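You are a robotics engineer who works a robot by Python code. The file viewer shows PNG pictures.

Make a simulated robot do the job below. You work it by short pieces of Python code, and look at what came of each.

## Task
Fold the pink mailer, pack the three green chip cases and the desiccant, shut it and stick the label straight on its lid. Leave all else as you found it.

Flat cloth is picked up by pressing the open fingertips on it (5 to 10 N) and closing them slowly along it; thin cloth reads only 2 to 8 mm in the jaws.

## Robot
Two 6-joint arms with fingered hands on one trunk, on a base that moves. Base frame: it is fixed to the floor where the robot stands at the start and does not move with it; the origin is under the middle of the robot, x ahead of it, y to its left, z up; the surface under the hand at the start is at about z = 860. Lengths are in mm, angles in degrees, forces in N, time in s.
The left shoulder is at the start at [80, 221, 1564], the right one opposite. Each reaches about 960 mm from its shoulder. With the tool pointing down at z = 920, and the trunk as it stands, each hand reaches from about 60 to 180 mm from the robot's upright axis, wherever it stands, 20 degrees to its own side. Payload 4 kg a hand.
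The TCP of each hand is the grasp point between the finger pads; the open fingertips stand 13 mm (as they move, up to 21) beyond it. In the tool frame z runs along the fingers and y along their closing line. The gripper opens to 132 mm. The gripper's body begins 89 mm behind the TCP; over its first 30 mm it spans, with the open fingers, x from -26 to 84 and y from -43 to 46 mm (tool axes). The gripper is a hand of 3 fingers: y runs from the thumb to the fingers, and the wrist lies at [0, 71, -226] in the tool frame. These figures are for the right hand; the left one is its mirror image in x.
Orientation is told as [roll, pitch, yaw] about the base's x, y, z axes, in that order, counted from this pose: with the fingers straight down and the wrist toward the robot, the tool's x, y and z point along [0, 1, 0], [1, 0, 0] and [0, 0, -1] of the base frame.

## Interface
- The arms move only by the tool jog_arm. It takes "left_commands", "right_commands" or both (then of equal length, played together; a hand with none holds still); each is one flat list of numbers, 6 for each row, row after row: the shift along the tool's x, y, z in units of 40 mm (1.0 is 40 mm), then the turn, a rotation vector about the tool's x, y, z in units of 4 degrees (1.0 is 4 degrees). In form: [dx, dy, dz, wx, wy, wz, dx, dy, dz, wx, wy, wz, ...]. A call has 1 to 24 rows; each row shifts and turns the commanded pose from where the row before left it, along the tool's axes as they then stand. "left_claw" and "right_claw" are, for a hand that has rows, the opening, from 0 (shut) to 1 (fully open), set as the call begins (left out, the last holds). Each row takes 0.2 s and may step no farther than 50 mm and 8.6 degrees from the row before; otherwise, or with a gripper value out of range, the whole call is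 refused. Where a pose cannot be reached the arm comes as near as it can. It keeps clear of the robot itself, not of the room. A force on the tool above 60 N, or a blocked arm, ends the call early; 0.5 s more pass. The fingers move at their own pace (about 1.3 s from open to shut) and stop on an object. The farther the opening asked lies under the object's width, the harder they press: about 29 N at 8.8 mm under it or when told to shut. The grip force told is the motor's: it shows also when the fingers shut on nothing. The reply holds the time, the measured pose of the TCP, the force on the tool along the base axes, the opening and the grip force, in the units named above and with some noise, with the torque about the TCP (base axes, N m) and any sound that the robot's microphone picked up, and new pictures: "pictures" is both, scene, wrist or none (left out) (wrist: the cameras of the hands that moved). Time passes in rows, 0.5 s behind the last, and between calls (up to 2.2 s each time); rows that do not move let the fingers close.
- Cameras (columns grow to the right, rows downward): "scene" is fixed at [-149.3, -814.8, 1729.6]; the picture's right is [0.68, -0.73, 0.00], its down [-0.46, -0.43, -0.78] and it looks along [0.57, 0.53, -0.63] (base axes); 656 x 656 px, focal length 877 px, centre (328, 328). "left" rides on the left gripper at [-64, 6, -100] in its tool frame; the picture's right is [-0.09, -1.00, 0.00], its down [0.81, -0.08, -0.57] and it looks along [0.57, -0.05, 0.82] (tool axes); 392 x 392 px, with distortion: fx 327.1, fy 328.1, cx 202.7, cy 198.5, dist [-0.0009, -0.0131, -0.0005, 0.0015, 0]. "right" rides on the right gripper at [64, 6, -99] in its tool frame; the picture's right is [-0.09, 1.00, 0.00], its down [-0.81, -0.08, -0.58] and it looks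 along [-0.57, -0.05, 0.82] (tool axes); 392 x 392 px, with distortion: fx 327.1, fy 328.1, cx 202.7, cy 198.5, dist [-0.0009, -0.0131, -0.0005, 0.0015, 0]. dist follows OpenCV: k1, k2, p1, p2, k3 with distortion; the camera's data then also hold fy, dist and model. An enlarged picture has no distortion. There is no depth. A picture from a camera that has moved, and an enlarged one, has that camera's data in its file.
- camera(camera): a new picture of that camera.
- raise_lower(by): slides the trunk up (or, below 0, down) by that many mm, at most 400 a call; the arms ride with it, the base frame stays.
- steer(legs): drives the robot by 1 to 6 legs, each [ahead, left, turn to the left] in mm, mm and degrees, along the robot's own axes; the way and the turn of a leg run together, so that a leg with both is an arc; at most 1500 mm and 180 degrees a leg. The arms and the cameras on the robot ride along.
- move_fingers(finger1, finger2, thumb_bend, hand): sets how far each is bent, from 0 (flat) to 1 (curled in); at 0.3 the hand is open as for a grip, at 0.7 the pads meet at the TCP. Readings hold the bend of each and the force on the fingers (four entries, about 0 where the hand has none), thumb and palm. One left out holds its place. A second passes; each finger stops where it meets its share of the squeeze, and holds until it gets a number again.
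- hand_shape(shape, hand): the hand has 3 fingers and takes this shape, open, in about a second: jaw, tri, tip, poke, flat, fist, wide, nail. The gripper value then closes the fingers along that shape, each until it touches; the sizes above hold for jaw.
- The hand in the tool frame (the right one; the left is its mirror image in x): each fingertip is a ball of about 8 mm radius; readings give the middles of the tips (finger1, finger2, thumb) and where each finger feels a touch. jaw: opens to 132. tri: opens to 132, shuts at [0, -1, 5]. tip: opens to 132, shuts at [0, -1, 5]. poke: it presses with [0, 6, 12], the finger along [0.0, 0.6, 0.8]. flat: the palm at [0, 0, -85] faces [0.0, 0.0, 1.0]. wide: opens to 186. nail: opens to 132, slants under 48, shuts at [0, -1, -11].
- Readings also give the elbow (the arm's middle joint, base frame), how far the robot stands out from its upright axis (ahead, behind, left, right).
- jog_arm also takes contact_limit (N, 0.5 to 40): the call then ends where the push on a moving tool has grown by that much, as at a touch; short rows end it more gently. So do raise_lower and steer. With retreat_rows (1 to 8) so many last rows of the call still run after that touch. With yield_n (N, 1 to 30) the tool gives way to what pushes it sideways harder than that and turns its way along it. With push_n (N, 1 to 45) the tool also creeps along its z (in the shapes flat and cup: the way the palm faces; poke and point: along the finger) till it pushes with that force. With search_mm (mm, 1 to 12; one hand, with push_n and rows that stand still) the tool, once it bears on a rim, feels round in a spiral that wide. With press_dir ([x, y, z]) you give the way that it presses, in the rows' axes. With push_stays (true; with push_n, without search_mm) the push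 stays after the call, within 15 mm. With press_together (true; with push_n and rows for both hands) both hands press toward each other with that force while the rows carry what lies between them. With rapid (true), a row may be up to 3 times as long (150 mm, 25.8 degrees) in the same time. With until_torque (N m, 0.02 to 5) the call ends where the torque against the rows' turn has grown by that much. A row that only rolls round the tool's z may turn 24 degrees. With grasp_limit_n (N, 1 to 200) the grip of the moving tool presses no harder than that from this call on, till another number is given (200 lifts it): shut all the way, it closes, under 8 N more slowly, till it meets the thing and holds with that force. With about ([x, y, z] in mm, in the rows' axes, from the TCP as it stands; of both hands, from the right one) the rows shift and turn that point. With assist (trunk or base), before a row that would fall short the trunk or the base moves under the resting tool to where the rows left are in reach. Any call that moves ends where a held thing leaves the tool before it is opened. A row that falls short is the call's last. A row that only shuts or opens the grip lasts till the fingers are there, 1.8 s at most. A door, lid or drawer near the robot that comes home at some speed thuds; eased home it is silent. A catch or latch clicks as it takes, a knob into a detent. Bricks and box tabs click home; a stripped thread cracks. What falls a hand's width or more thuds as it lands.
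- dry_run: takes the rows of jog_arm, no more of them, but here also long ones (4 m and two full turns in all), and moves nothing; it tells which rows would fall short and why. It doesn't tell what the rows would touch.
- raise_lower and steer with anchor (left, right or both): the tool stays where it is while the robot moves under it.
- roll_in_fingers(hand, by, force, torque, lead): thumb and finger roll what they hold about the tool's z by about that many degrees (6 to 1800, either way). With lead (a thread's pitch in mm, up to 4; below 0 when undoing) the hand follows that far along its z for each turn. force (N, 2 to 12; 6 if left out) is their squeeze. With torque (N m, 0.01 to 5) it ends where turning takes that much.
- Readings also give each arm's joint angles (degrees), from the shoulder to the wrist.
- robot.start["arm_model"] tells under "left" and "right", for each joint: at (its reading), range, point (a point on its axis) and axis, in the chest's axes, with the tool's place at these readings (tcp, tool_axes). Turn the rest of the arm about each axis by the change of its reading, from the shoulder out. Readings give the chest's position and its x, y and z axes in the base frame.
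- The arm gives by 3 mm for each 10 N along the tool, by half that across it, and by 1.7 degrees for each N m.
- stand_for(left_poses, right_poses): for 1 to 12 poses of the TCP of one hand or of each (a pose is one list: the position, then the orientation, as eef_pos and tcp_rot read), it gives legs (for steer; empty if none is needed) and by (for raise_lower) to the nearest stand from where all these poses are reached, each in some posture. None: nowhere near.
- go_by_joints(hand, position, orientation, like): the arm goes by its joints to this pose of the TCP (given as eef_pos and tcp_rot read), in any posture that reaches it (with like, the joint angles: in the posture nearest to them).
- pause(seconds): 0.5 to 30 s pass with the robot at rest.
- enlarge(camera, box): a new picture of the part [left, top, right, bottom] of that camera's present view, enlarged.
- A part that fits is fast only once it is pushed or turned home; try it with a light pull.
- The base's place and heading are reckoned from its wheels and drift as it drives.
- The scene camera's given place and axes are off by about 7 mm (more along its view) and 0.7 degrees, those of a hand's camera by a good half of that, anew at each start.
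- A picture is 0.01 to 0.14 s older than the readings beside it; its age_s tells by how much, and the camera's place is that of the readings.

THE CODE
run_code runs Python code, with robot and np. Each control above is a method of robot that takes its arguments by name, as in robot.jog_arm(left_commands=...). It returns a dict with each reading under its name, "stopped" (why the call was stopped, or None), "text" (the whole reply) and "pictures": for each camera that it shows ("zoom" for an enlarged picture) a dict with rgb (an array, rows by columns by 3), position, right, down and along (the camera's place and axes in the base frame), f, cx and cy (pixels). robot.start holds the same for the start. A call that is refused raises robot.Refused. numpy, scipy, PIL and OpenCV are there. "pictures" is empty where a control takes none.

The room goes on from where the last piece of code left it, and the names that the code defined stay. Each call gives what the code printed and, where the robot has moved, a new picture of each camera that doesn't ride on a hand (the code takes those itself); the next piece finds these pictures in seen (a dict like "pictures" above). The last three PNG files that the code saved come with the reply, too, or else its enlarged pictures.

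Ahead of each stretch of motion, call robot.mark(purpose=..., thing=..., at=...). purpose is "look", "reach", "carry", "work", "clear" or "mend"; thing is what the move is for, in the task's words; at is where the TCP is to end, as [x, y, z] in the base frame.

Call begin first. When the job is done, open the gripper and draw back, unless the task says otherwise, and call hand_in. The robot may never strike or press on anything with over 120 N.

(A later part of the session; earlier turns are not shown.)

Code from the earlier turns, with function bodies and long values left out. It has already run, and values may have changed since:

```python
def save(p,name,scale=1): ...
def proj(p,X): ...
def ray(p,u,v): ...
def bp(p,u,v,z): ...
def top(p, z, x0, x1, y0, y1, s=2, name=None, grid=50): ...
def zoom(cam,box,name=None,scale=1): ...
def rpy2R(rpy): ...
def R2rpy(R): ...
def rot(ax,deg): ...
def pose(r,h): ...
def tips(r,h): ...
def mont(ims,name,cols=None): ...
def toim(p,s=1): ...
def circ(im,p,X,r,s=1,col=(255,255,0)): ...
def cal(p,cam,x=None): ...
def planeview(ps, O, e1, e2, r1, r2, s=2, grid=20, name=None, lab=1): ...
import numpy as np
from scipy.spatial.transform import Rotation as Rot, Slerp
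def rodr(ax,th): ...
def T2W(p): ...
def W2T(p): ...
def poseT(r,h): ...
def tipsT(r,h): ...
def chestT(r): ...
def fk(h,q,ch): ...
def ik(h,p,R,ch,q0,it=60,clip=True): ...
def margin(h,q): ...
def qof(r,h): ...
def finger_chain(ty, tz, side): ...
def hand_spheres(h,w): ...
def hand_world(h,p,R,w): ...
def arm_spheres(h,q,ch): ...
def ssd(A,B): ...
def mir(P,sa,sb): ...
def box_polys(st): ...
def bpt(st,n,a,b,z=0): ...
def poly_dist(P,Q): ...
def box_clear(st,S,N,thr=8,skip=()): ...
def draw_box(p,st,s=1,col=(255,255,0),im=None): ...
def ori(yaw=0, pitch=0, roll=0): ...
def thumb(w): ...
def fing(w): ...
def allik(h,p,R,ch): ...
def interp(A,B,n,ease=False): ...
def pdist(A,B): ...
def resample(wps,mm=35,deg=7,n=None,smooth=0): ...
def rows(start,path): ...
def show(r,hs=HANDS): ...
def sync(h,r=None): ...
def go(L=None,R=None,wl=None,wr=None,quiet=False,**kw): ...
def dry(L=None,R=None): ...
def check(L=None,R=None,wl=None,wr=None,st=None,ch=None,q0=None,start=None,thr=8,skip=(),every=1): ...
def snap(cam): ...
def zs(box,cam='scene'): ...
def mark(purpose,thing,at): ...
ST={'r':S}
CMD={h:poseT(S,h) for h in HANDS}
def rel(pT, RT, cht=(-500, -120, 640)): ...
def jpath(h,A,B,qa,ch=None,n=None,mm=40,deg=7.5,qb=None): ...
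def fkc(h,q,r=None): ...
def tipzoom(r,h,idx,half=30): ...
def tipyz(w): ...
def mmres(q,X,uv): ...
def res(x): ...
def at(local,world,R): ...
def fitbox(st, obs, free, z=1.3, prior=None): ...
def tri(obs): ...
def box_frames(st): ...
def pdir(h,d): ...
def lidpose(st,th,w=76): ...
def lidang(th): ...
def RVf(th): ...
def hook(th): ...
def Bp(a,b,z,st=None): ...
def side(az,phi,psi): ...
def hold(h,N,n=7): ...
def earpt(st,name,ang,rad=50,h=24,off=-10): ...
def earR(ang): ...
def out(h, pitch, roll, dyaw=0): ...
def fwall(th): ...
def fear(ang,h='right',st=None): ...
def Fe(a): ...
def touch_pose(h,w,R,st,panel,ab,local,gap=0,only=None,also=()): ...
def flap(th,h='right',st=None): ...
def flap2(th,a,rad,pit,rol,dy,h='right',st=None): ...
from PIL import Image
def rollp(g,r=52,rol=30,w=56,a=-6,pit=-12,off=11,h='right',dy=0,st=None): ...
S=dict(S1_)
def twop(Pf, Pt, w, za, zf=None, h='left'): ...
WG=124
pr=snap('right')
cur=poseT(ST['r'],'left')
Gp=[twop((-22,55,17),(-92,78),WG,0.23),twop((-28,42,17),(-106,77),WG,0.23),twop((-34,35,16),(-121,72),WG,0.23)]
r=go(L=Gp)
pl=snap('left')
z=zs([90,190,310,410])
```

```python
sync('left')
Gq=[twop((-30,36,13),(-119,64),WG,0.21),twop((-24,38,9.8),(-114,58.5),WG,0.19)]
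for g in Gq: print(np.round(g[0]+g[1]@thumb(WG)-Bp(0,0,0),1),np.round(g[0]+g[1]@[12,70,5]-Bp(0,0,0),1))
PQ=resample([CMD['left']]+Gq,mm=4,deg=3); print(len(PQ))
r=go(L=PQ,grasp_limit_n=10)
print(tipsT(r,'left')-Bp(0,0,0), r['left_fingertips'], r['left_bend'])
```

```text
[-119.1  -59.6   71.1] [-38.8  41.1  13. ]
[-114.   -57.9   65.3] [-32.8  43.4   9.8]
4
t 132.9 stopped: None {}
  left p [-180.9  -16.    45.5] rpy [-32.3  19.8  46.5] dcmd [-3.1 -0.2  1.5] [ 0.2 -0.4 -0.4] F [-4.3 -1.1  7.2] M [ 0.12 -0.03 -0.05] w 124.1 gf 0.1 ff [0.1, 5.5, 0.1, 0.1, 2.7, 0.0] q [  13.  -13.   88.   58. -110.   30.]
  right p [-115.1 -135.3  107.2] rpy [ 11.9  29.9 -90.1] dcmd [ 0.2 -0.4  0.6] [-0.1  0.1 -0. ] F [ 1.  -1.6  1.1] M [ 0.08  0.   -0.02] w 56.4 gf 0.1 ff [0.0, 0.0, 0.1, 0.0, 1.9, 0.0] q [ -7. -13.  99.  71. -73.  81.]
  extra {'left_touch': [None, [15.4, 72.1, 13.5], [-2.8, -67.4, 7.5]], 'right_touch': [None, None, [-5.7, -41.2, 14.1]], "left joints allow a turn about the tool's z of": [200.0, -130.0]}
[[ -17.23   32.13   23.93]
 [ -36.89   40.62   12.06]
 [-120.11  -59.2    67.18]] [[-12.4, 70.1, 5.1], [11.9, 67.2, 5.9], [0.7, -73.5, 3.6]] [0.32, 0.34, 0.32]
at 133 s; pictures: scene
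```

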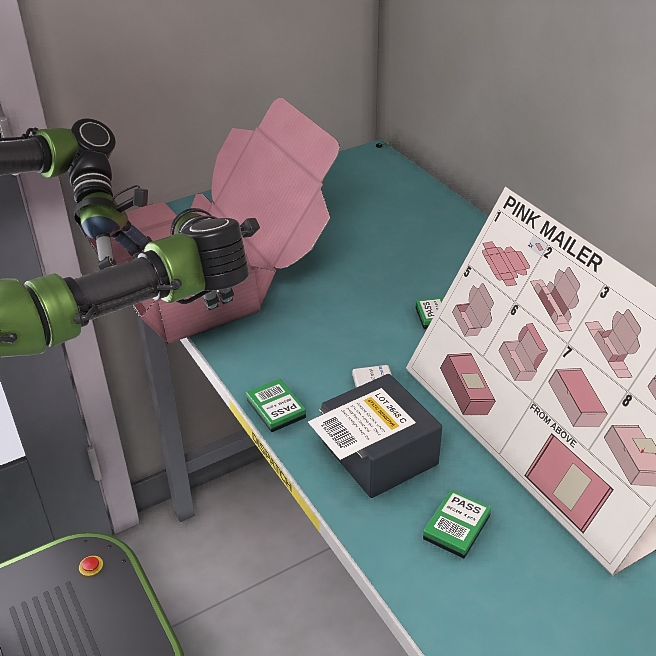

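```python
r=robot.move_fingers(thumb_bend=0.58,hand='left'); ST['r']=r; show(r)
print(tipsT(r,'left')-Bp(0,0,0), r['left_fingertips'], r['left_bend'])
pl=snap('left'); pr=snap('right'); z=zs([90,190,310,410])
S.update(F=88,eFR=92,oR=92,sR=20,iR=20,eBR=100)
mont([draw_box(z,S,1).resize((784,784)),draw_box(pl,S,2),Image.fromarray(z['rgb']).resize((784,784)),draw_box(pr,S,2)],'a_ov.png',2)
```

```text
t 133.9 stopped: None {}
  left p [-181.4  -16.4   45.8] rpy [-32.5  19.5  46.3] dcmd [-3.6 -0.6  1.8] [ 0.3 -0.7 -0.6] F [-4.7 -2.2  7.5] M [ 0.24 -0.16 -0.1 ] w 123.6 gf 5.0 ff [0.0, 7.1, 0.1, 0.0, 2.7, 0.0] q [  13.  -13.   88.   58. -110.   30.]
  right p [-115.4 -135.6  107.5] rpy [ 11.9  29.9 -90.1] dcmd [ 0.  -0.7  0.9] [-0.1  0.1 -0. ] F [ 1.1 -1.9  1.8] M [0.07 0.   0.  ] w 56.3 gf 0.1 ff [0.1, 0.0, 0.0, 0.0, 2.5, 0.0] q [ -7. -13.  99.  71. -73.  81.]
  extra {'left_mean force': [-5.32, -0.96, 8.58], 'left_touch': [None, [16.0, 73.8, 13.3], [-6.2, -62.6, 4.4]], 'right_mean force': [0.68, -1.61, 1.42], 'right_touch': [None, None, [-4.7, -40.0, 13.8]]}
[[ -17.5    31.58   24.63]
 [ -36.68   40.71   12.2 ]
 [-117.31  -56.49   64.75]] [[-12.4, 70.1, 5.1], [12.1, 68.0, 6.0], [0.7, -68.3, 4.4]] [0.32, 0.33, 0.33]
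at 134 s; pictures: scene, a_ov.png
```

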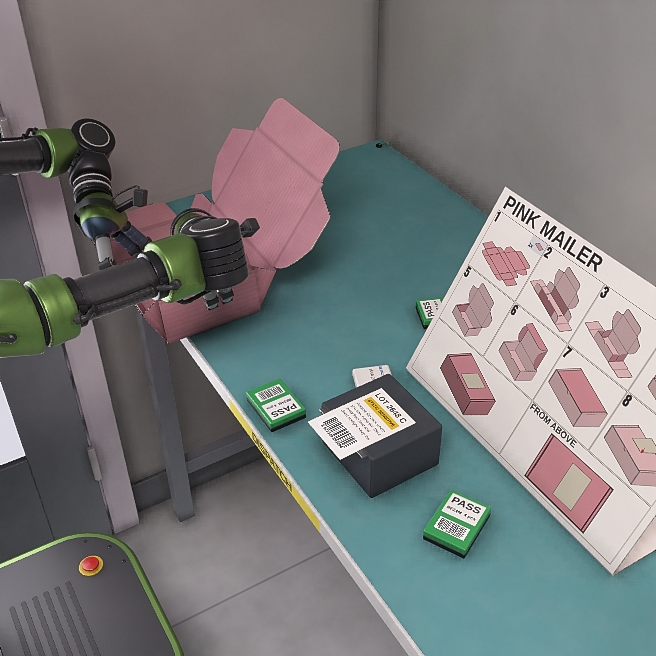

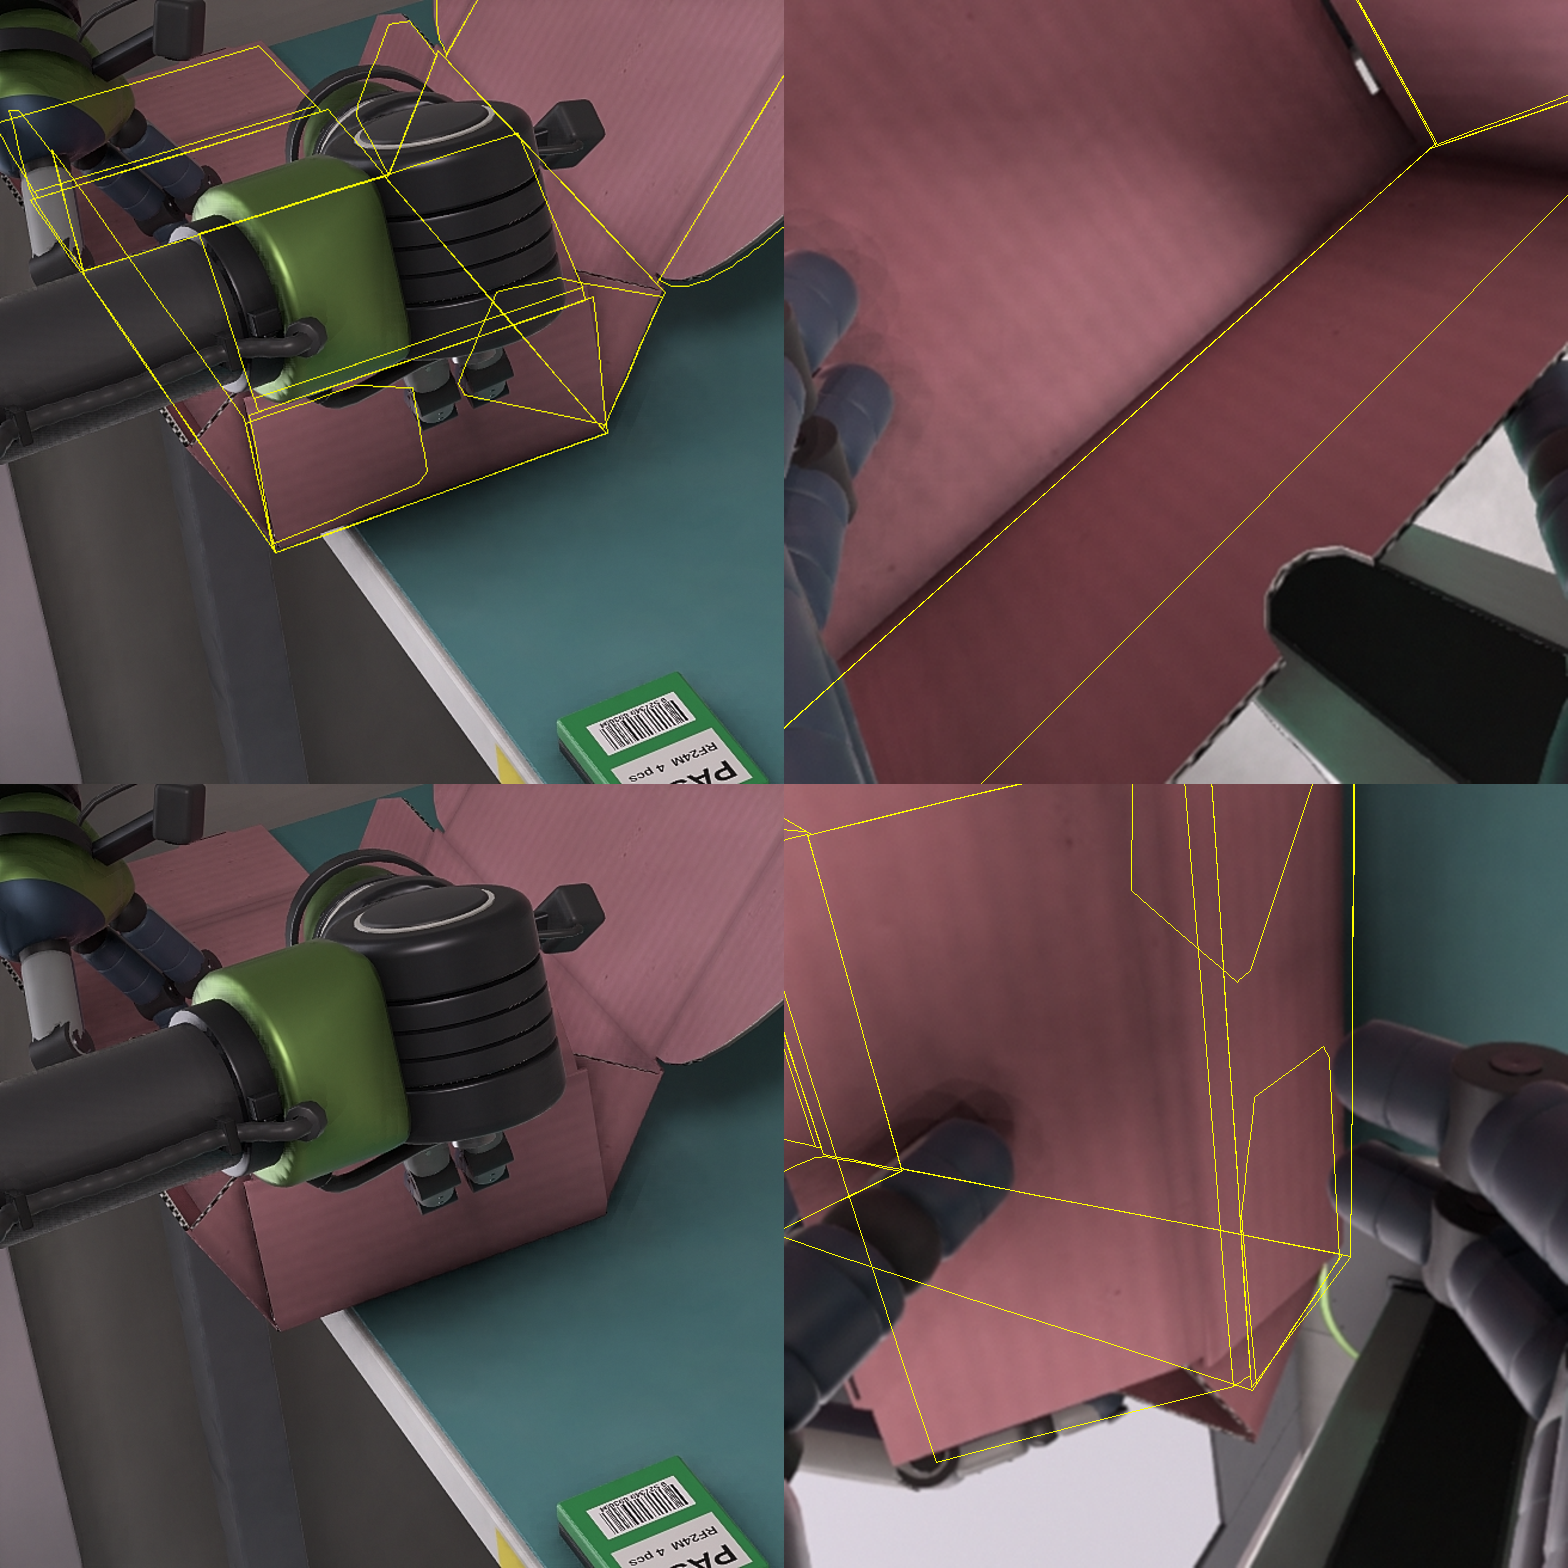

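```python
r=go(L=[CMD['left']],grasp_limit_n=26,quiet=True)
print(r['left_bend'],r['left_finger_force'])
r=robot.move_fingers(thumb_bend=0.58,hand='left'); ST['r']=r; show(r)
print(tipsT(r,'left')-Bp(0,0,0), r['left_fingertips'], r['left_bend'])
pl=snap('left'); pr=snap('right'); z=zs([90,190,310,410])
mont([draw_box(z,S,1).resize((784,784)),draw_box(pl,S,2),Image.fromarray(z['rgb']).resize((784,784)),draw_box(pr,S,2)],'a_ov.png',2)
```

```text
[0.32, 0.33, 0.33] 4.5
t 135.5 stopped: None {}
  left p [-181.2  -16.5   45.6] rpy [-32.3  19.4  46.2] dcmd [-3.4 -0.7  1.6] [ 0.5 -0.7 -0.7] F [-4.  -2.5  7.4] M [ 0.29 -0.27 -0.07] w 119.9 gf 5.0 ff [0.0, 7.7, 0.0, 0.1, 2.1, 0.0] q [  13.  -13.   88.   58. -110.   30.]
  right p [-115.5 -135.6  107.6] rpy [ 11.9  30.  -90.2] dcmd [-0.1 -0.7  1. ] [ 0.   0.1 -0.1] F [ 0.6 -1.9  1.6] M [ 0.06  0.01 -0.05] w 55.4 gf 0.0 ff [0.1, 0.1, 0.1, 0.1, 2.6, 0.0] q [ -7. -13.  99.  71. -73.  81.]
  extra {'left_mean force': [-5.38, -1.57, 7.9], 'left_touch': [None, [17.0, 74.8, 13.0], [-5.9, -59.4, 1.0]], 'right_mean force': [-0.03, -1.88, 1.6], 'right_touch': [None, None, [-5.0, -39.9, 15.0]]}
[[ -17.19   31.45   24.5 ]
 [ -35.64   41.96   11.64]
 [-114.38  -54.06   62.88]] [[-12.4, 70.1, 5.1], [12.4, 69.5, 5.8], [0.5, -64.3, 4.8]] [0.32, 0.33, 0.36]
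at 136 s; pictures: scene, a_ov.png
```

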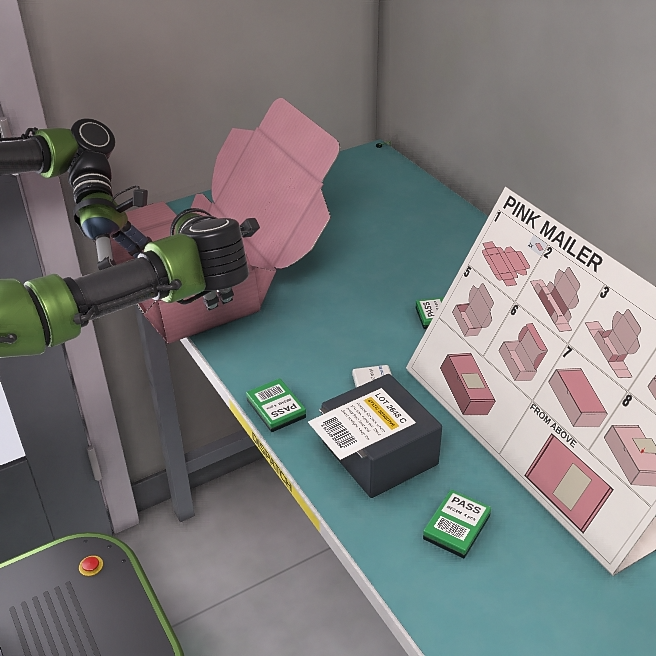

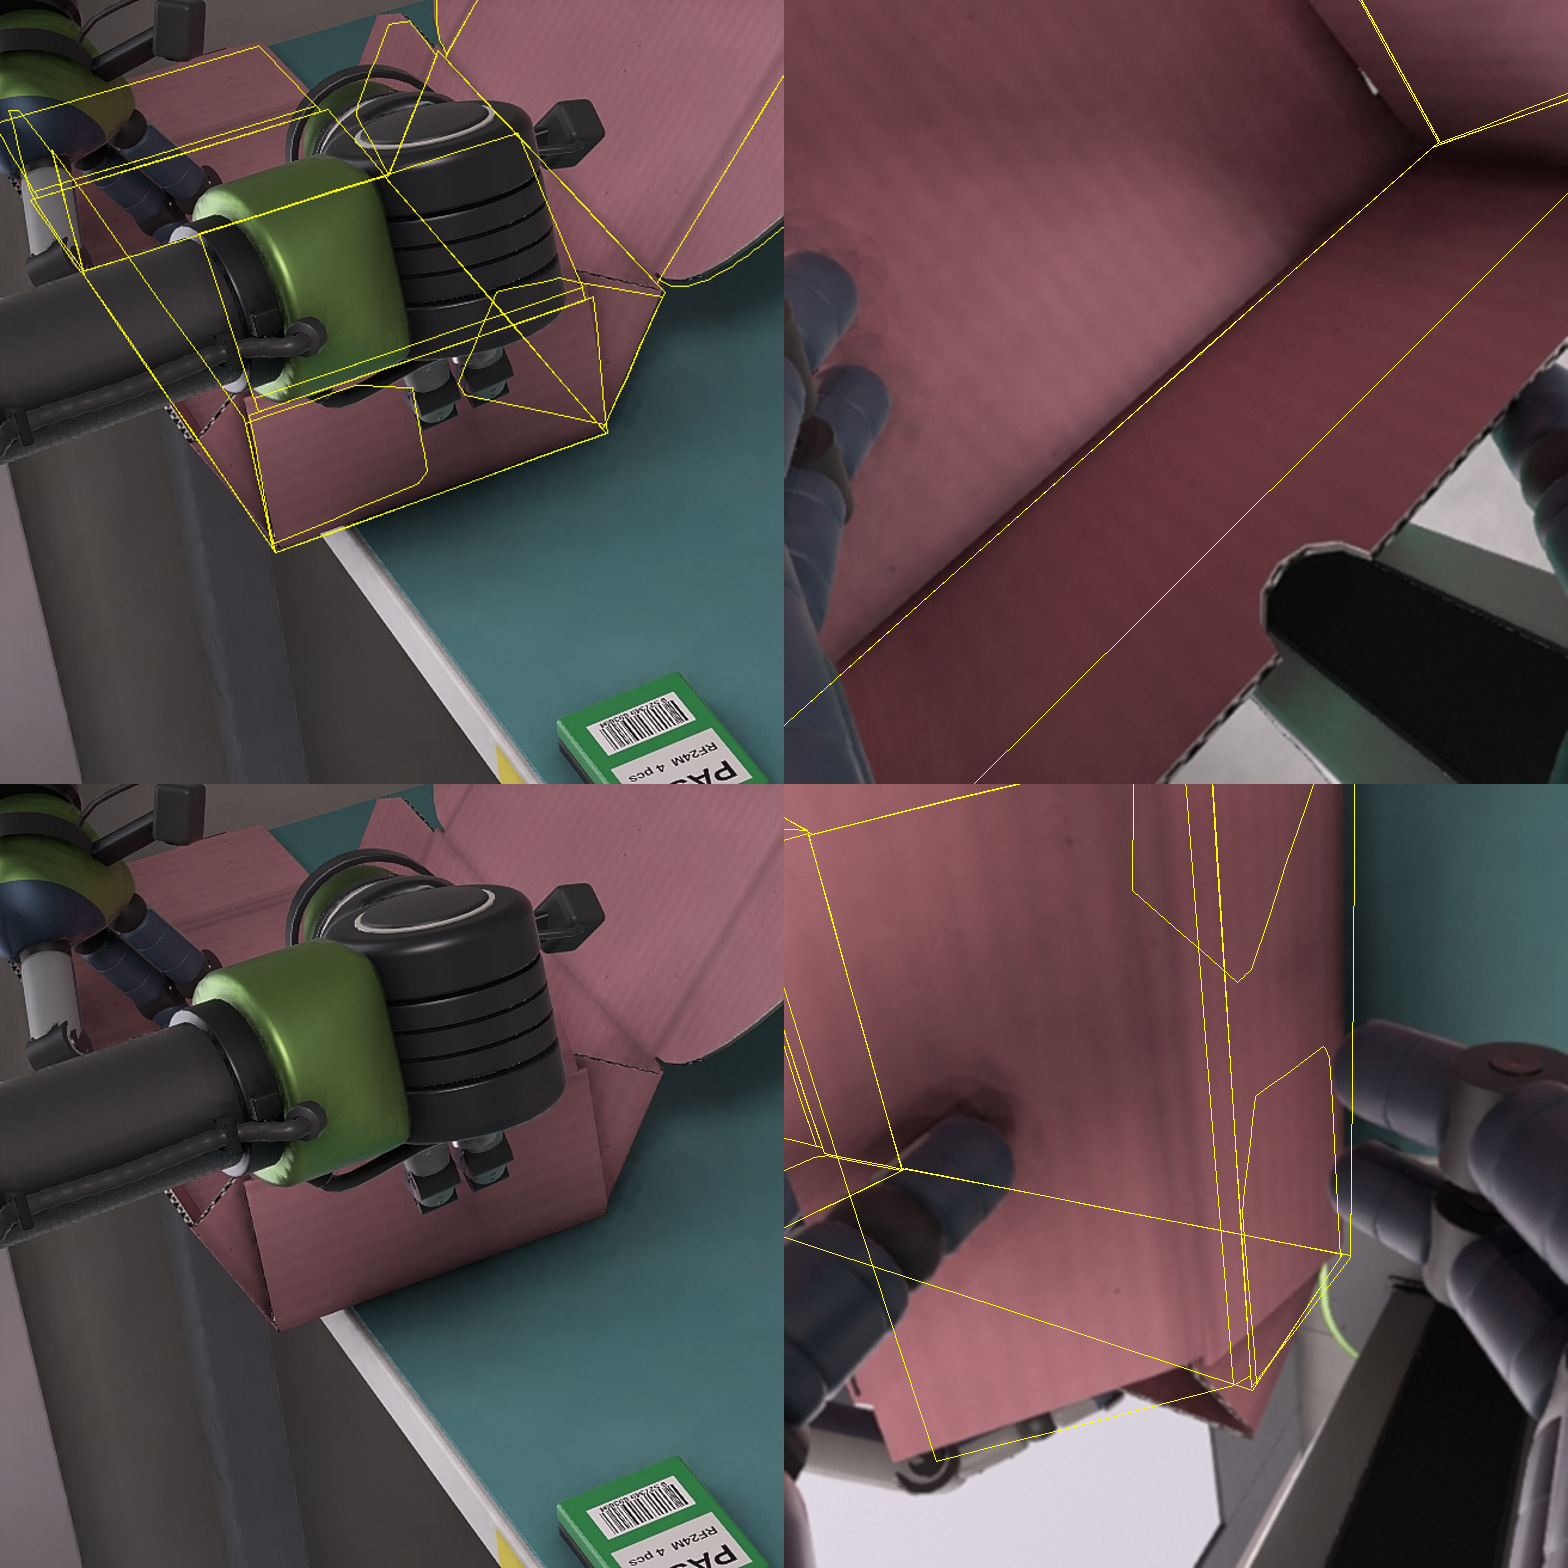

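```python
P=resample([CMD['right']]+[rollp(g) for g in (35,25,15,5)],mm=12,deg=5)
print(len(P))
mark('work','front wall of the pink mailer',P[-1][0])
r=go(R=P+[P[-1]]*2)
print(tipsT(r,'left')-Bp(0,0,0), r['left_fingertips'], r['left_bend'])
pl=snap('left'); pr=snap('right'); z=zs([90,190,310,410])
S.update(F=88,eFR=90,oR=89,sR=7,iR=7,eBR=90,B=65)
mont([draw_box(z,S,1).resize((784,784)),draw_box(pl,S,2),Image.fromarray(z['rgb']).resize((784,784)),draw_box(pr,S,2)],'a_ov.png',2)
```

```text
4
t 136.9 stopped: None {}
  left p [-179.5  -16.3   46.6] rpy [-32.4  19.3  46.6] dcmd [-1.8 -0.5  2.6] [ 0.5 -0.8 -0.3] F [-3.9 -2.7  7.9] M [ 0.36 -0.25  0.05] w 114.2 gf 4.7 ff [0.1, 9.0, 0.0, 0.1, 0.6, 0.1] q [  13.  -13.   88.   58. -110.   30.]
  right p [-114.5 -170.   114.2] rpy [ 11.9  29.8 -90.1] dcmd [ 1.   0.3 -0.6] [-0.2  0.1 -0. ] F [-0.4 -0.5 -0.9] M [0.05 0.04 0.  ] w 56.7 gf 0.1 ff [0.0, 0.0, 0.0, 0.0, 0.4, 0.0] q [  0. -14. 101.  71. -80.  80.]
  extra {'left_mean force': [-4.21, -1.62, 7.58], 'left_touch': [None, [16.1, 74.8, 13.2], [-6.9, -54.4, -1.1]], 'right_mean force': [0.02, -0.73, 0.33], 'right_touch': [None, None, [-5.3, -41.0, 14.9]], "right joints allow a turn about the tool's z of": [70.0, -70.0]}
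[[ -15.82   32.03   25.64]
 [ -34.31   42.4    12.74]
 [-107.43  -49.31   62.63]] [[-12.4, 70.1, 5.1], [12.4, 69.5, 5.8], [-0.4, -57.3, 3.9]] [0.32, 0.33, 0.41]
at 137 s; pictures: scene, a_ov.png
```

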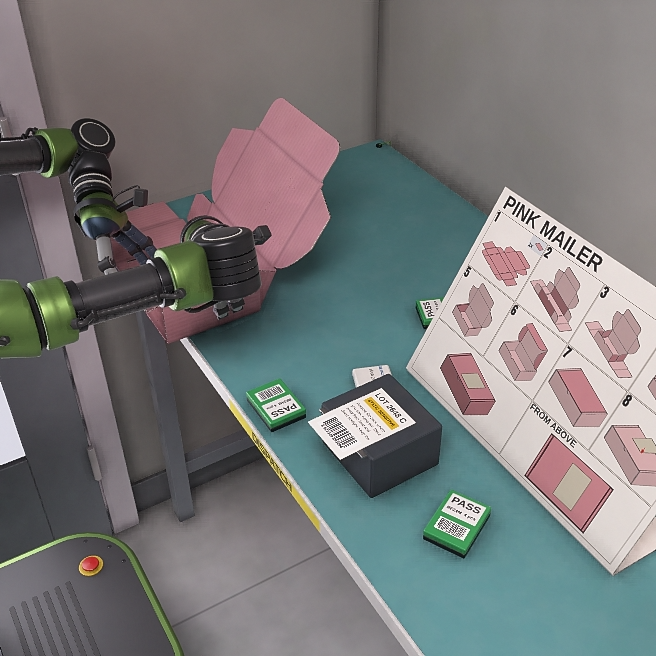

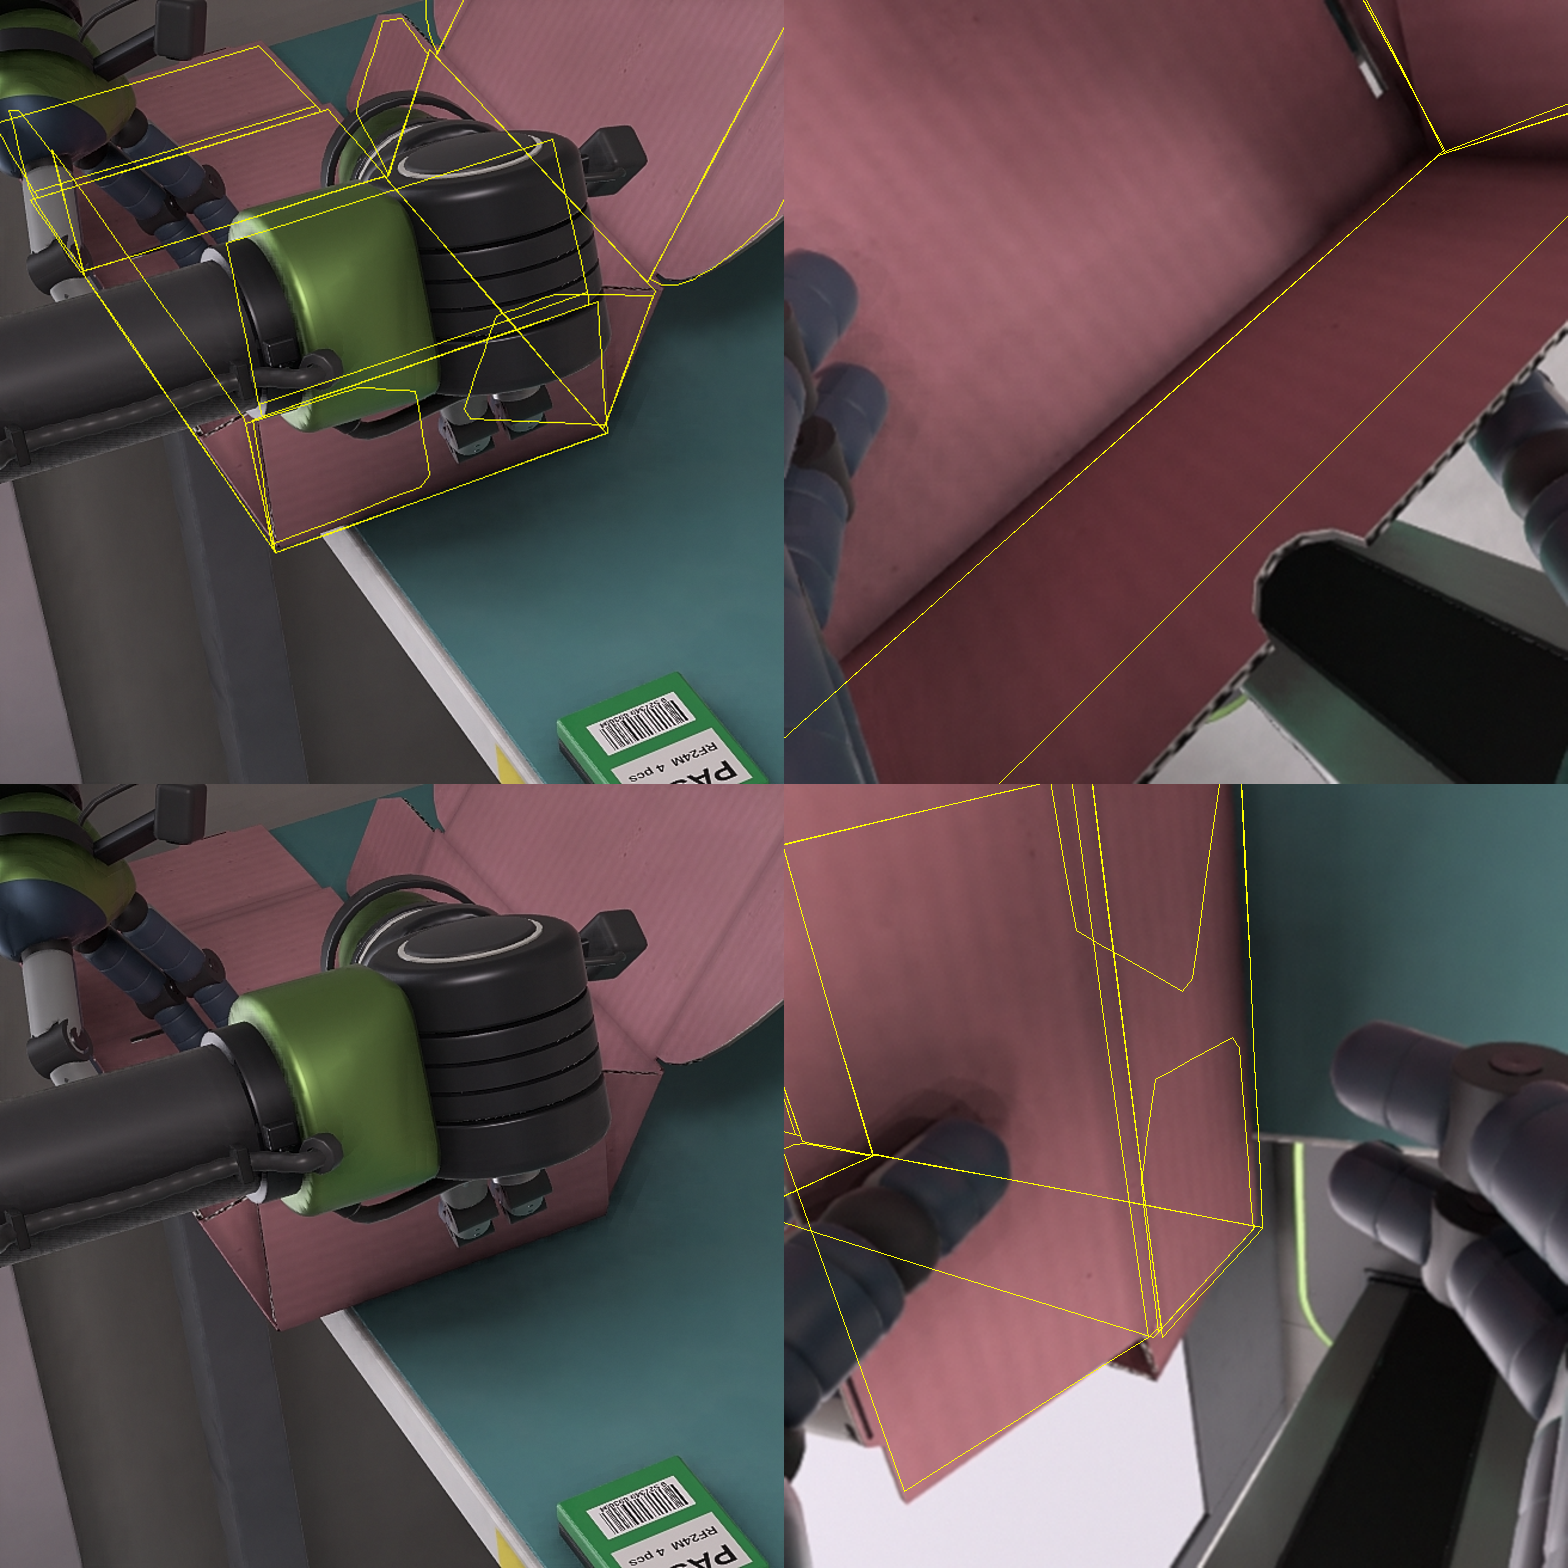

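```python
def about(pose_,pt,axis,deg):
    Q=Rot.from_rotvec(np.radians(deg)*np.array(axis,float)).as_matrix()
    return (pt+Q@(pose_[0]-pt),Q@pose_[1])
pf=CMD['left'][0]+CMD['left'][1]@[12.4,69.5,5.8]
PQ=[about(CMD['left'],pf,(0,0,1),d) for d in (2.5,5,7.5)]
print([np.round(g[0]+g[1]@[0,-50,4]-Bp(0,0,0),1) for g in PQ])
r=go(L=PQ)
print(tipsT(r,'left')-Bp(0,0,0), r['left_fingertips'], r['left_bend'])
pl=snap('left'); pr=snap('right'); z=zs([90,190,310,410])
S.update(B=61)
mont([draw_box(z,S,1).resize((784,784)),draw_box(pl,S,2),Image.fromarray(z['rgb']).resize((784,784)),draw_box(pr,S,2)],'a_ov.png',2)
```

```text
[array([-97. , -46.5,  58.1]), array([-93. , -49.2,  58.1]), array([-88.9, -51.8,  58.1])]
t 138.1 stopped: None {}
  left p [-172.7  -20.5   46.3] rpy [-32.6  19.4  53.8] dcmd [-1.8 -0.4  2.3] [ 0.5 -0.8 -0.5] F [-2.5 -4.3 11.8] M [ 0.44 -0.29 -0.08] w 109.7 gf 6.1 ff [0.0, 10.5, 0.1, 0.0, 1.3, 0.0] q [  13.  -15.   90.   61. -103.   34.]
  right p [-112.8 -172.7  114.5] rpy [ 11.9  29.8 -90.1] dcmd [ 2.7 -2.3 -0.3] [-0.2  0.1 -0. ] F [0.5 0.4 0.4] M [ 0.03 -0.02  0.01] w 56.2 gf 0.1 ff [0.0, 0.0, 0.1, 0.0, 0.6, 0.0] q [  0. -14. 101.  71. -80.  80.]
  extra {'left_touch': [None, [16.2, 75.7, 13.4], [-7.2, -50.1, 2.5]], 'right_touch': [None, None, [-5.5, -40.8, 13.4]], "left joints allow a turn about the tool's z of": [210.0, -120.0]}
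[[-14.42  34.49  25.26]
 [-34.05  42.39  12.3 ]
 [-94.36 -54.24  62.73]] [[-12.4, 70.1, 5.1], [12.4, 69.5, 5.8], [0.1, -54.4, 2.0]] [0.32, 0.33, 0.48]
at 138 s; pictures: scene, a_ov.png
```

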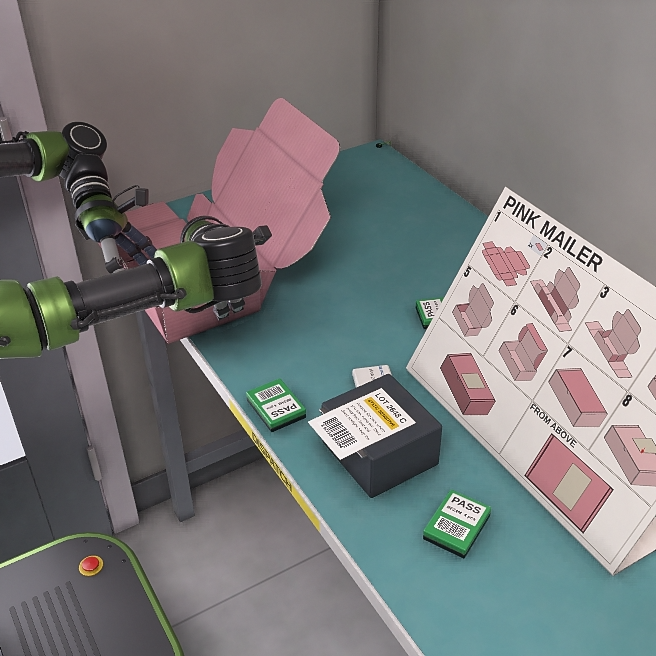

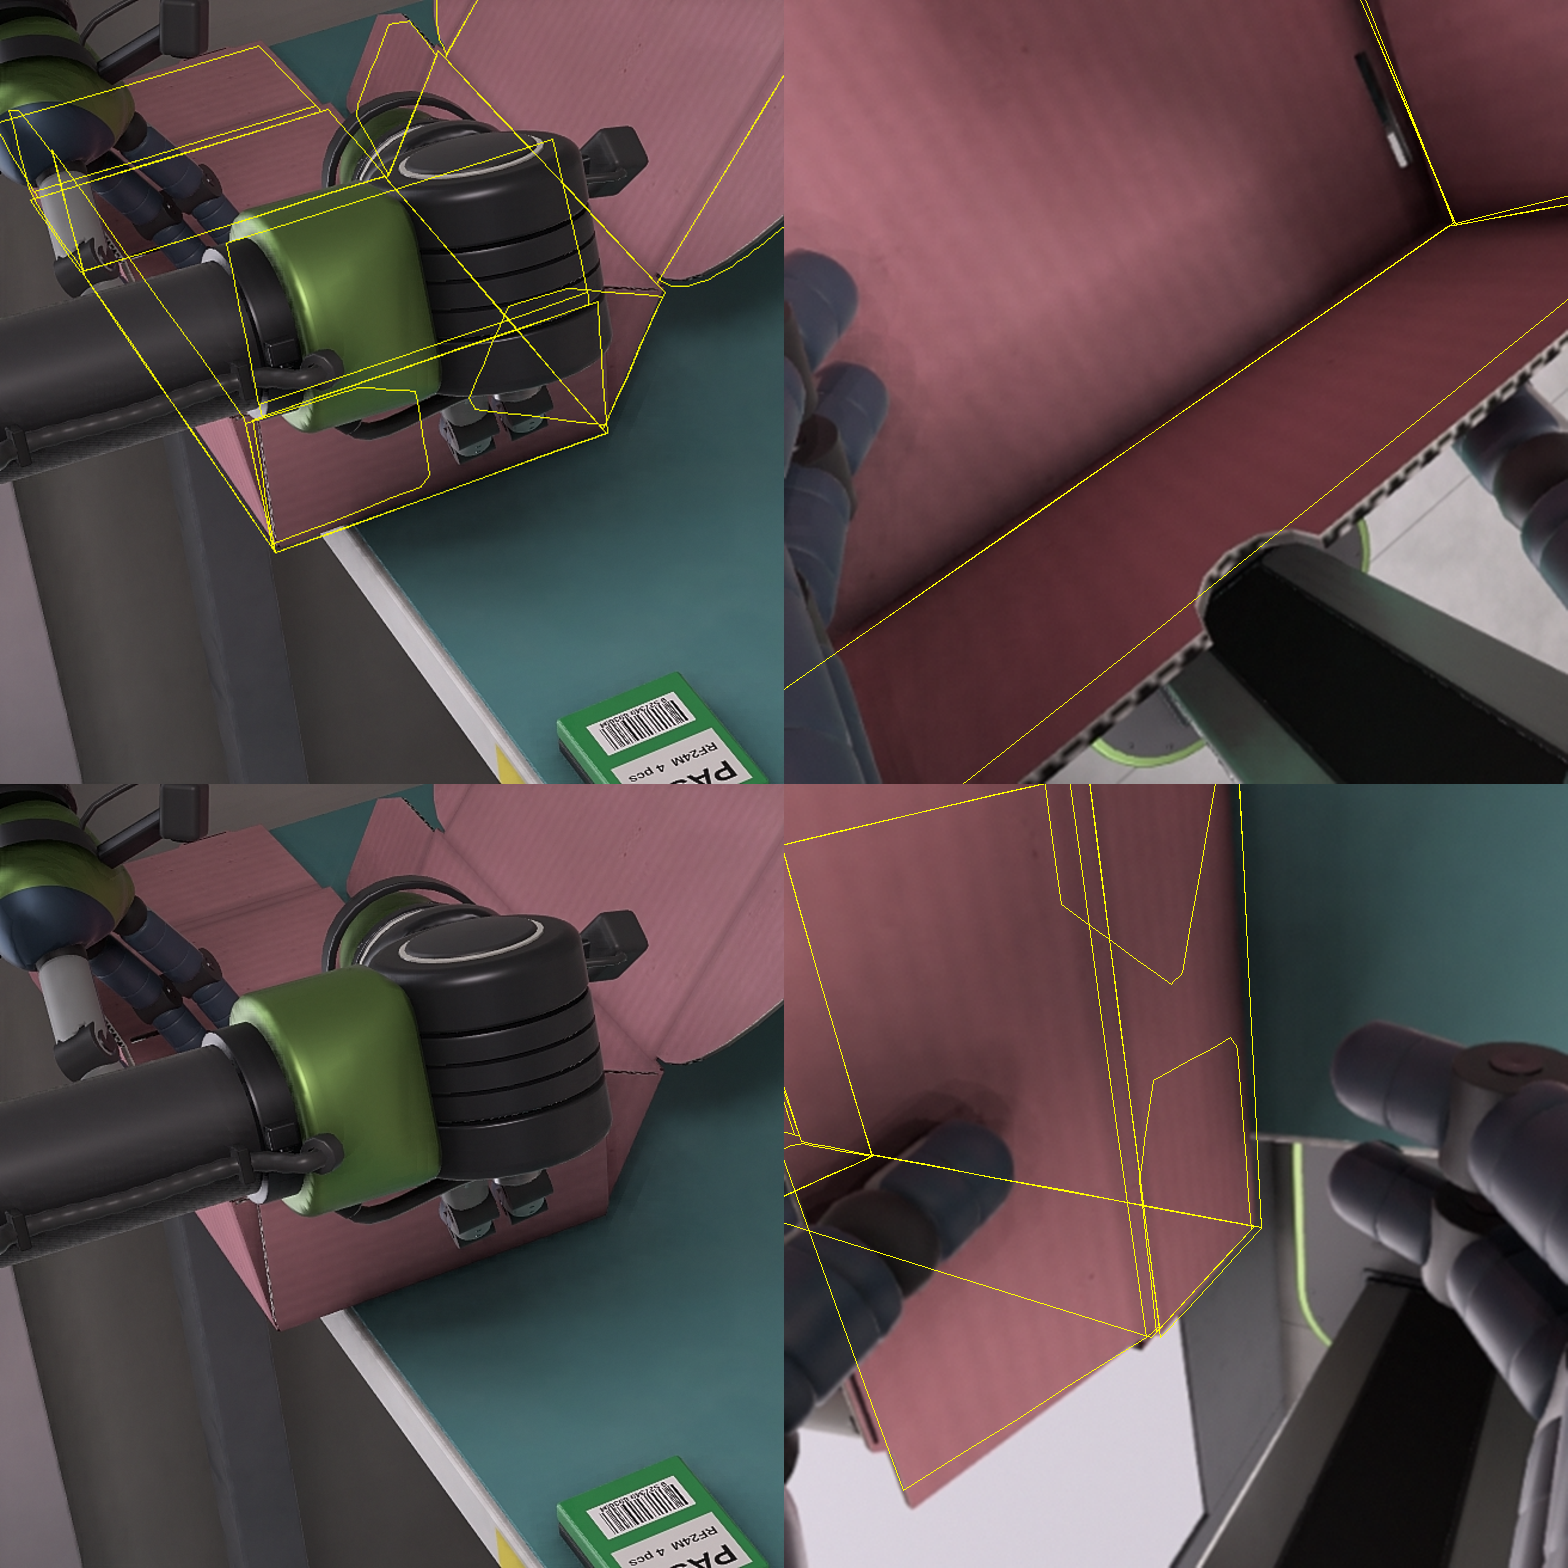

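```python
S.update(F=83,B=61,oR=87,sR=9,iR=9,eFR=88,eBR=88)
Rg_=CMD['left'][1]
F2=np.array([12.3,69.8,5.5])
def lidhook(B,lid,R,off=(15,-19),b=35,st=None):
    s=dict(S if st is None else st); s.update(B=B,lid=lid)
    e=bpt(s,'tuck',374.5,b)
    return at(F2,e+[off[0],0,off[1]],R),s
cur=CMD['left']
Rk=ori(60,-25,15)
print(np.round(R2rpy(Rg_),1),np.round(R2rpy(Rk),1))
H0,s0=lidhook(61,-9,Rk,off=(20,-19))
up=[(cur[0]+[-8,-3,25],Rg_),(cur[0]+[0,5,90],Rg_),(H0[0]+[-90,0,0],Rk),(H0[0]+[-25,0,45],Rk),(H0[0]+[0,0,30],Rk),H0]
PU=resample([cur]+up,mm=42,deg=7,smooth=1)
check(L=PU,wl=124,st=S,thr=20)
HK=[lidhook(B,l,Rk) for B,l in ((66,-6),(72,-4),(78,-2),(83,0),(87,2))]
for hp,s_ in HK: check(L=[hp],wl=124,st=s_,thr=15)
```

```text
[-32.2  20.3  54.5] [-14.4 -25.4  59.9]
 0 | l [-177  -21   83] q[  13  -17   97   63 -106   40] | r [-116 -170  115] q[  0 -13 100  71 -80  80] r{iR: (thtip, 4.1)} 
 1 | l [-172  -17  122] q[  13  -17  105   65 -110   46] r{iR: (thtip, 4.1)} 
 2 | l [-149  -17  140] q[  10  -15  108   62 -107   51] r{iR: (thtip, 4.1)} 
 3 | l [-119  -20  149] q[   5  -12  110   57 -104   57] r{iR: (thtip, 4.1)} 
 4 | l [-89 -23 158] q[   0   -8  110   51 -102   62] r{iR: (thtip, 4.1)} 
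 5 | l [-59 -27 167] q[  -5   -4  109   44 -102   66] r{iR: (thtip, 4.1)} 
 6 | l [-29 -30 175] q[  -9    0  107   37 -101   69] l{iR: (thtip, 18.7)} r{iR: (thtip, 4.1)} 
 7 | l [  1 -33 184] q[ -12    5  104   30 -102   72] l{iR: (thtip, 18.1)} r{iR: (thtip, 4.1)} 
 8 | l [ 31 -36 193] q[ -15   10  100   22 -102   74] r{iR: (thtip, 4.1)} 
 9 | l [ 62 -38 207] q[ -16   16   95   18 -103   74] l{tuck: (f1tip, 18.8)} r{iR: (thtip, 4.1)} 
10 | l [ 95 -38 230] q[ -15   21   91   18 -104   74] l{tuck: (f1tip, 10.6)} r{iR: (thtip, 4.1)} 
11 | l [130 -38 234] q[ -14   27   83   18 -102   72] l{lid: (thtip, 4.5), tuck: (thtip, 1.3)} r{iR: (thtip, 4.1)} 
12 | l [139 -38 198] q[-14  27  76  18 -96  70] l{lid: (th, -9.4), tuck: (th, -7.2), wR: (th, 15.8)} r{iR: (thtip, 4.1)} 
 0 | l [103 -38 219] q[ -15   22   88   18 -102   73] l{lid: (th, -9.5), tuck: (f2, -5.3)} | r [-116 -170  115] q[  0 -13 100  71 -80  80] r{iR: (thtip, 4.1)} 
 0 | l [ 68 -37 235] q[ -16   18   97   18 -107   75] l{lid: (thtip, -1.5), tuck: (f2, -5.3)} | r [-116 -170  115] q[  0 -13 100  71 -80  80] r{iR: (thtip, 4.1)} 
 0 | l [ 31 -37 246] q[ -18   13  105   19 -110   78] l{lid: (thtip, 10.1), tuck: (f2, -5.3)} | r [-116 -170  115] q[  0 -13 100  71 -80  80] r{iR: (thtip, 4.1)} 
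 0 | l [ -1 -37 252] q[ -19    9  112   19 -112   80] l{tuck: (f2, -5.3)} | r [-116 -170  115] q[  0 -13 100  71 -80  80] r{iR: (thtip, 4.1)} 
 0 | l [-30 -37 254] q[ -20    6  117   19 -113   81] l{tuck: (f2, -5.3)} | r [-116 -170  115] q[  0 -13 100  71 -80  80] r{iR: (thtip, 4.1)}
at 138 s; pictures: none, as the robot has not moved
```

```python
def Ryz(y,za):
    y=np.array(y,float); y/=np.linalg.norm(y)
    ts=np.radians(np.arange(-89,89,0.05))
    V=np.c_[np.full_like(ts,za),np.sqrt(1-za*za)*np.sin(ts),-np.sqrt(1-za*za)*np.cos(ts)]
    v=V[np.argmin(abs(V@y))]; zt=v-(v@y)*y; zt/=np.linalg.norm(zt)
    return np.c_[np.cross(y,zt),y,zt]
print(np.round(Rg_,2))
for y,za in (((0.45,0.8,-0.35),0.35),((0.3,0.88,-0.35),0.35),((0.5,0.85,-0.2),0.45)):
    Rk=Ryz(y,za); print(y,za,np.round(R2rpy(Rk)))
    for B,l in ((61,-9),(72,-4),(87,2)):
        hp,s_=lidhook(B,l,Rk,off=(17,-15),b=30); check(L=[hp],wl=124,st=s_,thr=15)
```

```text
[[-0.8   0.54  0.26]
 [ 0.34  0.76 -0.55]
 [-0.5  -0.35 -0.79]]
(0.45, 0.8, -0.35) 0.35 [-35.  21.  61.]
 0 | l [137 -36 260] q[  5  26  74  70 -99  64] l{tuck: (f2, -1.2)} | r [-116 -170  115] q[  0 -13 100  71 -80  80] r{iR: (thtip, 4.1)} 
 0 | l [ 71 -36 297] q[   5   17   95   72 -104   74] l{tuck: (f2, -1.2)} | r [-116 -170  115] q[  0 -13 100  71 -80  80] r{iR: (thtip, 4.1)} 
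 0 | l [-27 -36 316] q[   7    4  115   75 -107   81] l{tuck: (f2, -1.2)} | r [-116 -170  115] q[  0 -13 100  71 -80  80] r{iR: (thtip, 4.1)} 
(0.3, 0.88, -0.35) 0.35 [-28.  21.  71.]
 0 | l [149 -41 259] q[  3  27  76  66 -93  74] l{tuck: (f2, -0.5)} | r [-116 -170  115] q[  0 -13 100  71 -80  80] r{iR: (thtip, 4.1)} 
 0 | l [ 82 -40 296] q[  3  17  96  67 -98  84] l{tuck: (f2, -0.5)} | r [-116 -170  115] q[  0 -13 100  71 -80  80] r{iR: (thtip, 4.1)} 
 0 | l [-15 -40 315] q[   4    5  117   69 -101   91] l{tuck: (f2, -0.5)} | r [-116 -170  115] q[  0 -13 100  71 -80  80] r{iR: (thtip, 4.1)} 
(0.5, 0.85, -0.2) 0.45 [-38.  11.  60.]
 0 | l [133 -40 250] q[  2  22  81  63 -97  59] l{tuck: (f2, -3.4)} | r [-116 -170  115] q[  0 -13 100  71 -80  80] r{iR: (thtip, 4.1)} 
 0 | l [ 66 -40 287] q[   3   13  100   65 -102   68] l{tuck: (f2, -3.4)} | r [-116 -170  115] q[  0 -13 100  71 -80  80] r{iR: (thtip, 4.1)} 
 0 | l [-31 -39 306] q[   4    0  120   66 -105   74] l{tuck: (f2, -3.4)} | r [-116 -170  115] q[  0 -13 100  71 -80  80] r{iR: (thtip, 4.1)}
at 138 s; pictures: none, as the robot has not moved
```

```python
z=zs([190,80,390,280])
draw_box(z,S,1).save('a_ov.png')
Rk=Ryz((0.45,0.8,-0.35),0.35)
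H0,s0=lidhook(61,-9,Rk,off=(26,-16),b=30)
cur=CMD['left']
up=[(cur[0]+[-8,-3,22],Rg_),(cur[0]+[0,0,75],Rg_),(np.array([-70,-25,205.]),Rk),(np.array([70,-36,290.]),Rk),(H0[0]+[0,0,34],Rk),H0]
PU=resample([cur]+up,mm=42,deg=7)
check(L=PU,wl=124,st=S,thr=22)
```

```text
0 | l [-176  -22   83] q[  12  -17   97   63 -106   40] | r [-116 -170  115] q[  0 -13 100  71 -80  80] r{iR: (thtip, 4.1)} 
 1 | l [-168  -20  121] q[  12  -17  104   65 -108   46] r{iR: (thtip, 4.1)} 
 2 | l [-138  -22  147] q[  11  -14  106   67 -107   52] r{iR: (thtip, 4.1)} 
 3 | l [-107  -23  173] q[  10  -11  107   69 -106   57] r{iR: (thtip, 4.1)} 
 4 | l [-76 -25 200] q[   9   -7  108   71 -104   62] r{iR: (thtip, 4.1)} 
 5 | l [-43 -27 222] q[   8   -2  106   71 -104   66] r{iR: (thtip, 4.1)} 
 6 | l [ -8 -30 243] q[   7    4  103   72 -104   69] r{iR: (thtip, 4.1)} 
 7 | l [ 26 -33 263] q[   6    9  100   72 -104   71] r{iR: (thtip, 4.1)} 
 8 | l [ 61 -35 284] q[   5   15   95   72 -103   73] r{iR: (thtip, 4.1)} 
 9 | l [ 99 -36 291] q[   5   21   88   72 -102   71] l{tuck: (f2tip, 17.6)} r{iR: (thtip, 4.1)} 
10 | l [140 -36 293] q[   5   28   78   71 -101   68] l{tuck: (f2tip, 17.0)} r{iR: (thtip, 4.1)} 
11 | l [146 -36 259] q[  5  28  72  70 -99  63] l{tuck: (f2, 4.8)} r{iR: (thtip, 4.1)}
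at 138 s; pictures: a_ov.png
```

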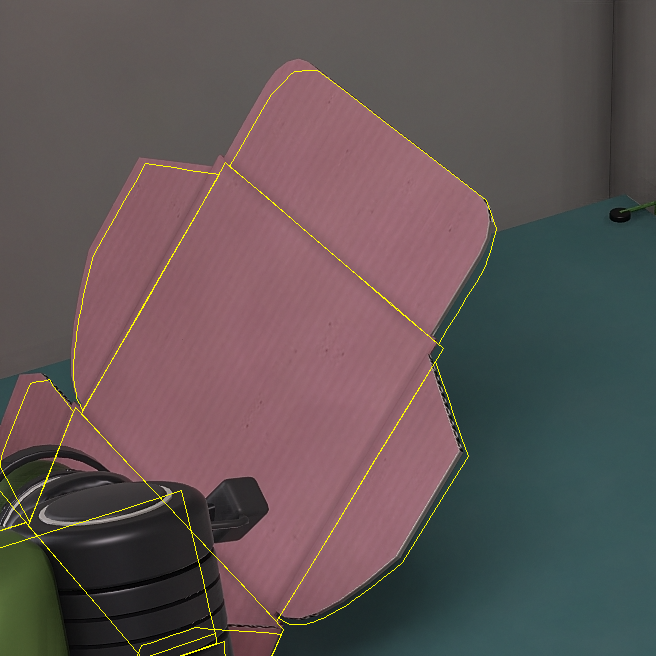

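```python
mark('reach','lid of the pink mailer',PU[-1][0])
r=go(L=PU,wl=124,grasp_limit_n=200)
pl=snap('left'); pr=snap('right'); z=zs([90,80,370,360])
S.update(F=72)
mont([draw_box(z,S,1).resize((784,784)),draw_box(pl,S,2),Image.fromarray(z['rgb']).resize((784,784)),draw_box(pr,S,2)],'a_ov.png',2)
print(tipsT(r,'left')-Bp(0,0,0))
```

```text
t 141.2 stopped: None {}
  left p [143.9 -33.3 261. ] rpy [-34.8  20.7  60.4] dcmd [-2.1  3.2  1.6] [ 0.  -0.3 -0.1] F [-0.7  0.1  0.1] M [-0.   -0.03  0.01] w 123.4 gf 0.0 ff [0.0, 0.0, 0.0, 0.1, 0.0, 0.1] q [   5.   26.   75.   70. -100.   64.]
  right p [-113.7 -170.2  114.2] rpy [ 11.9  29.7 -90. ] dcmd [ 1.8  0.2 -0.6] [-0.3  0.1  0.1] F [ 0.8 -0.7 -0.3] M [0.02 0.01 0.  ] w 56.7 gf 0.1 ff [0.0, 0.0, 0.0, 0.0, 0.5, 0.0] q [  0. -14. 101.  71. -80.  80.]
  extra {'right_touch': [None, None, [-5.4, -41.4, 14.5]], "left joints allow a turn about the tool's z of": [30.0, -100.0]}
[[296.26  26.93 238.92]
 [276.44  32.22 224.96]
 [220.61 -84.45 283.51]]
at 141 s; pictures: scene, a_ov.png
```

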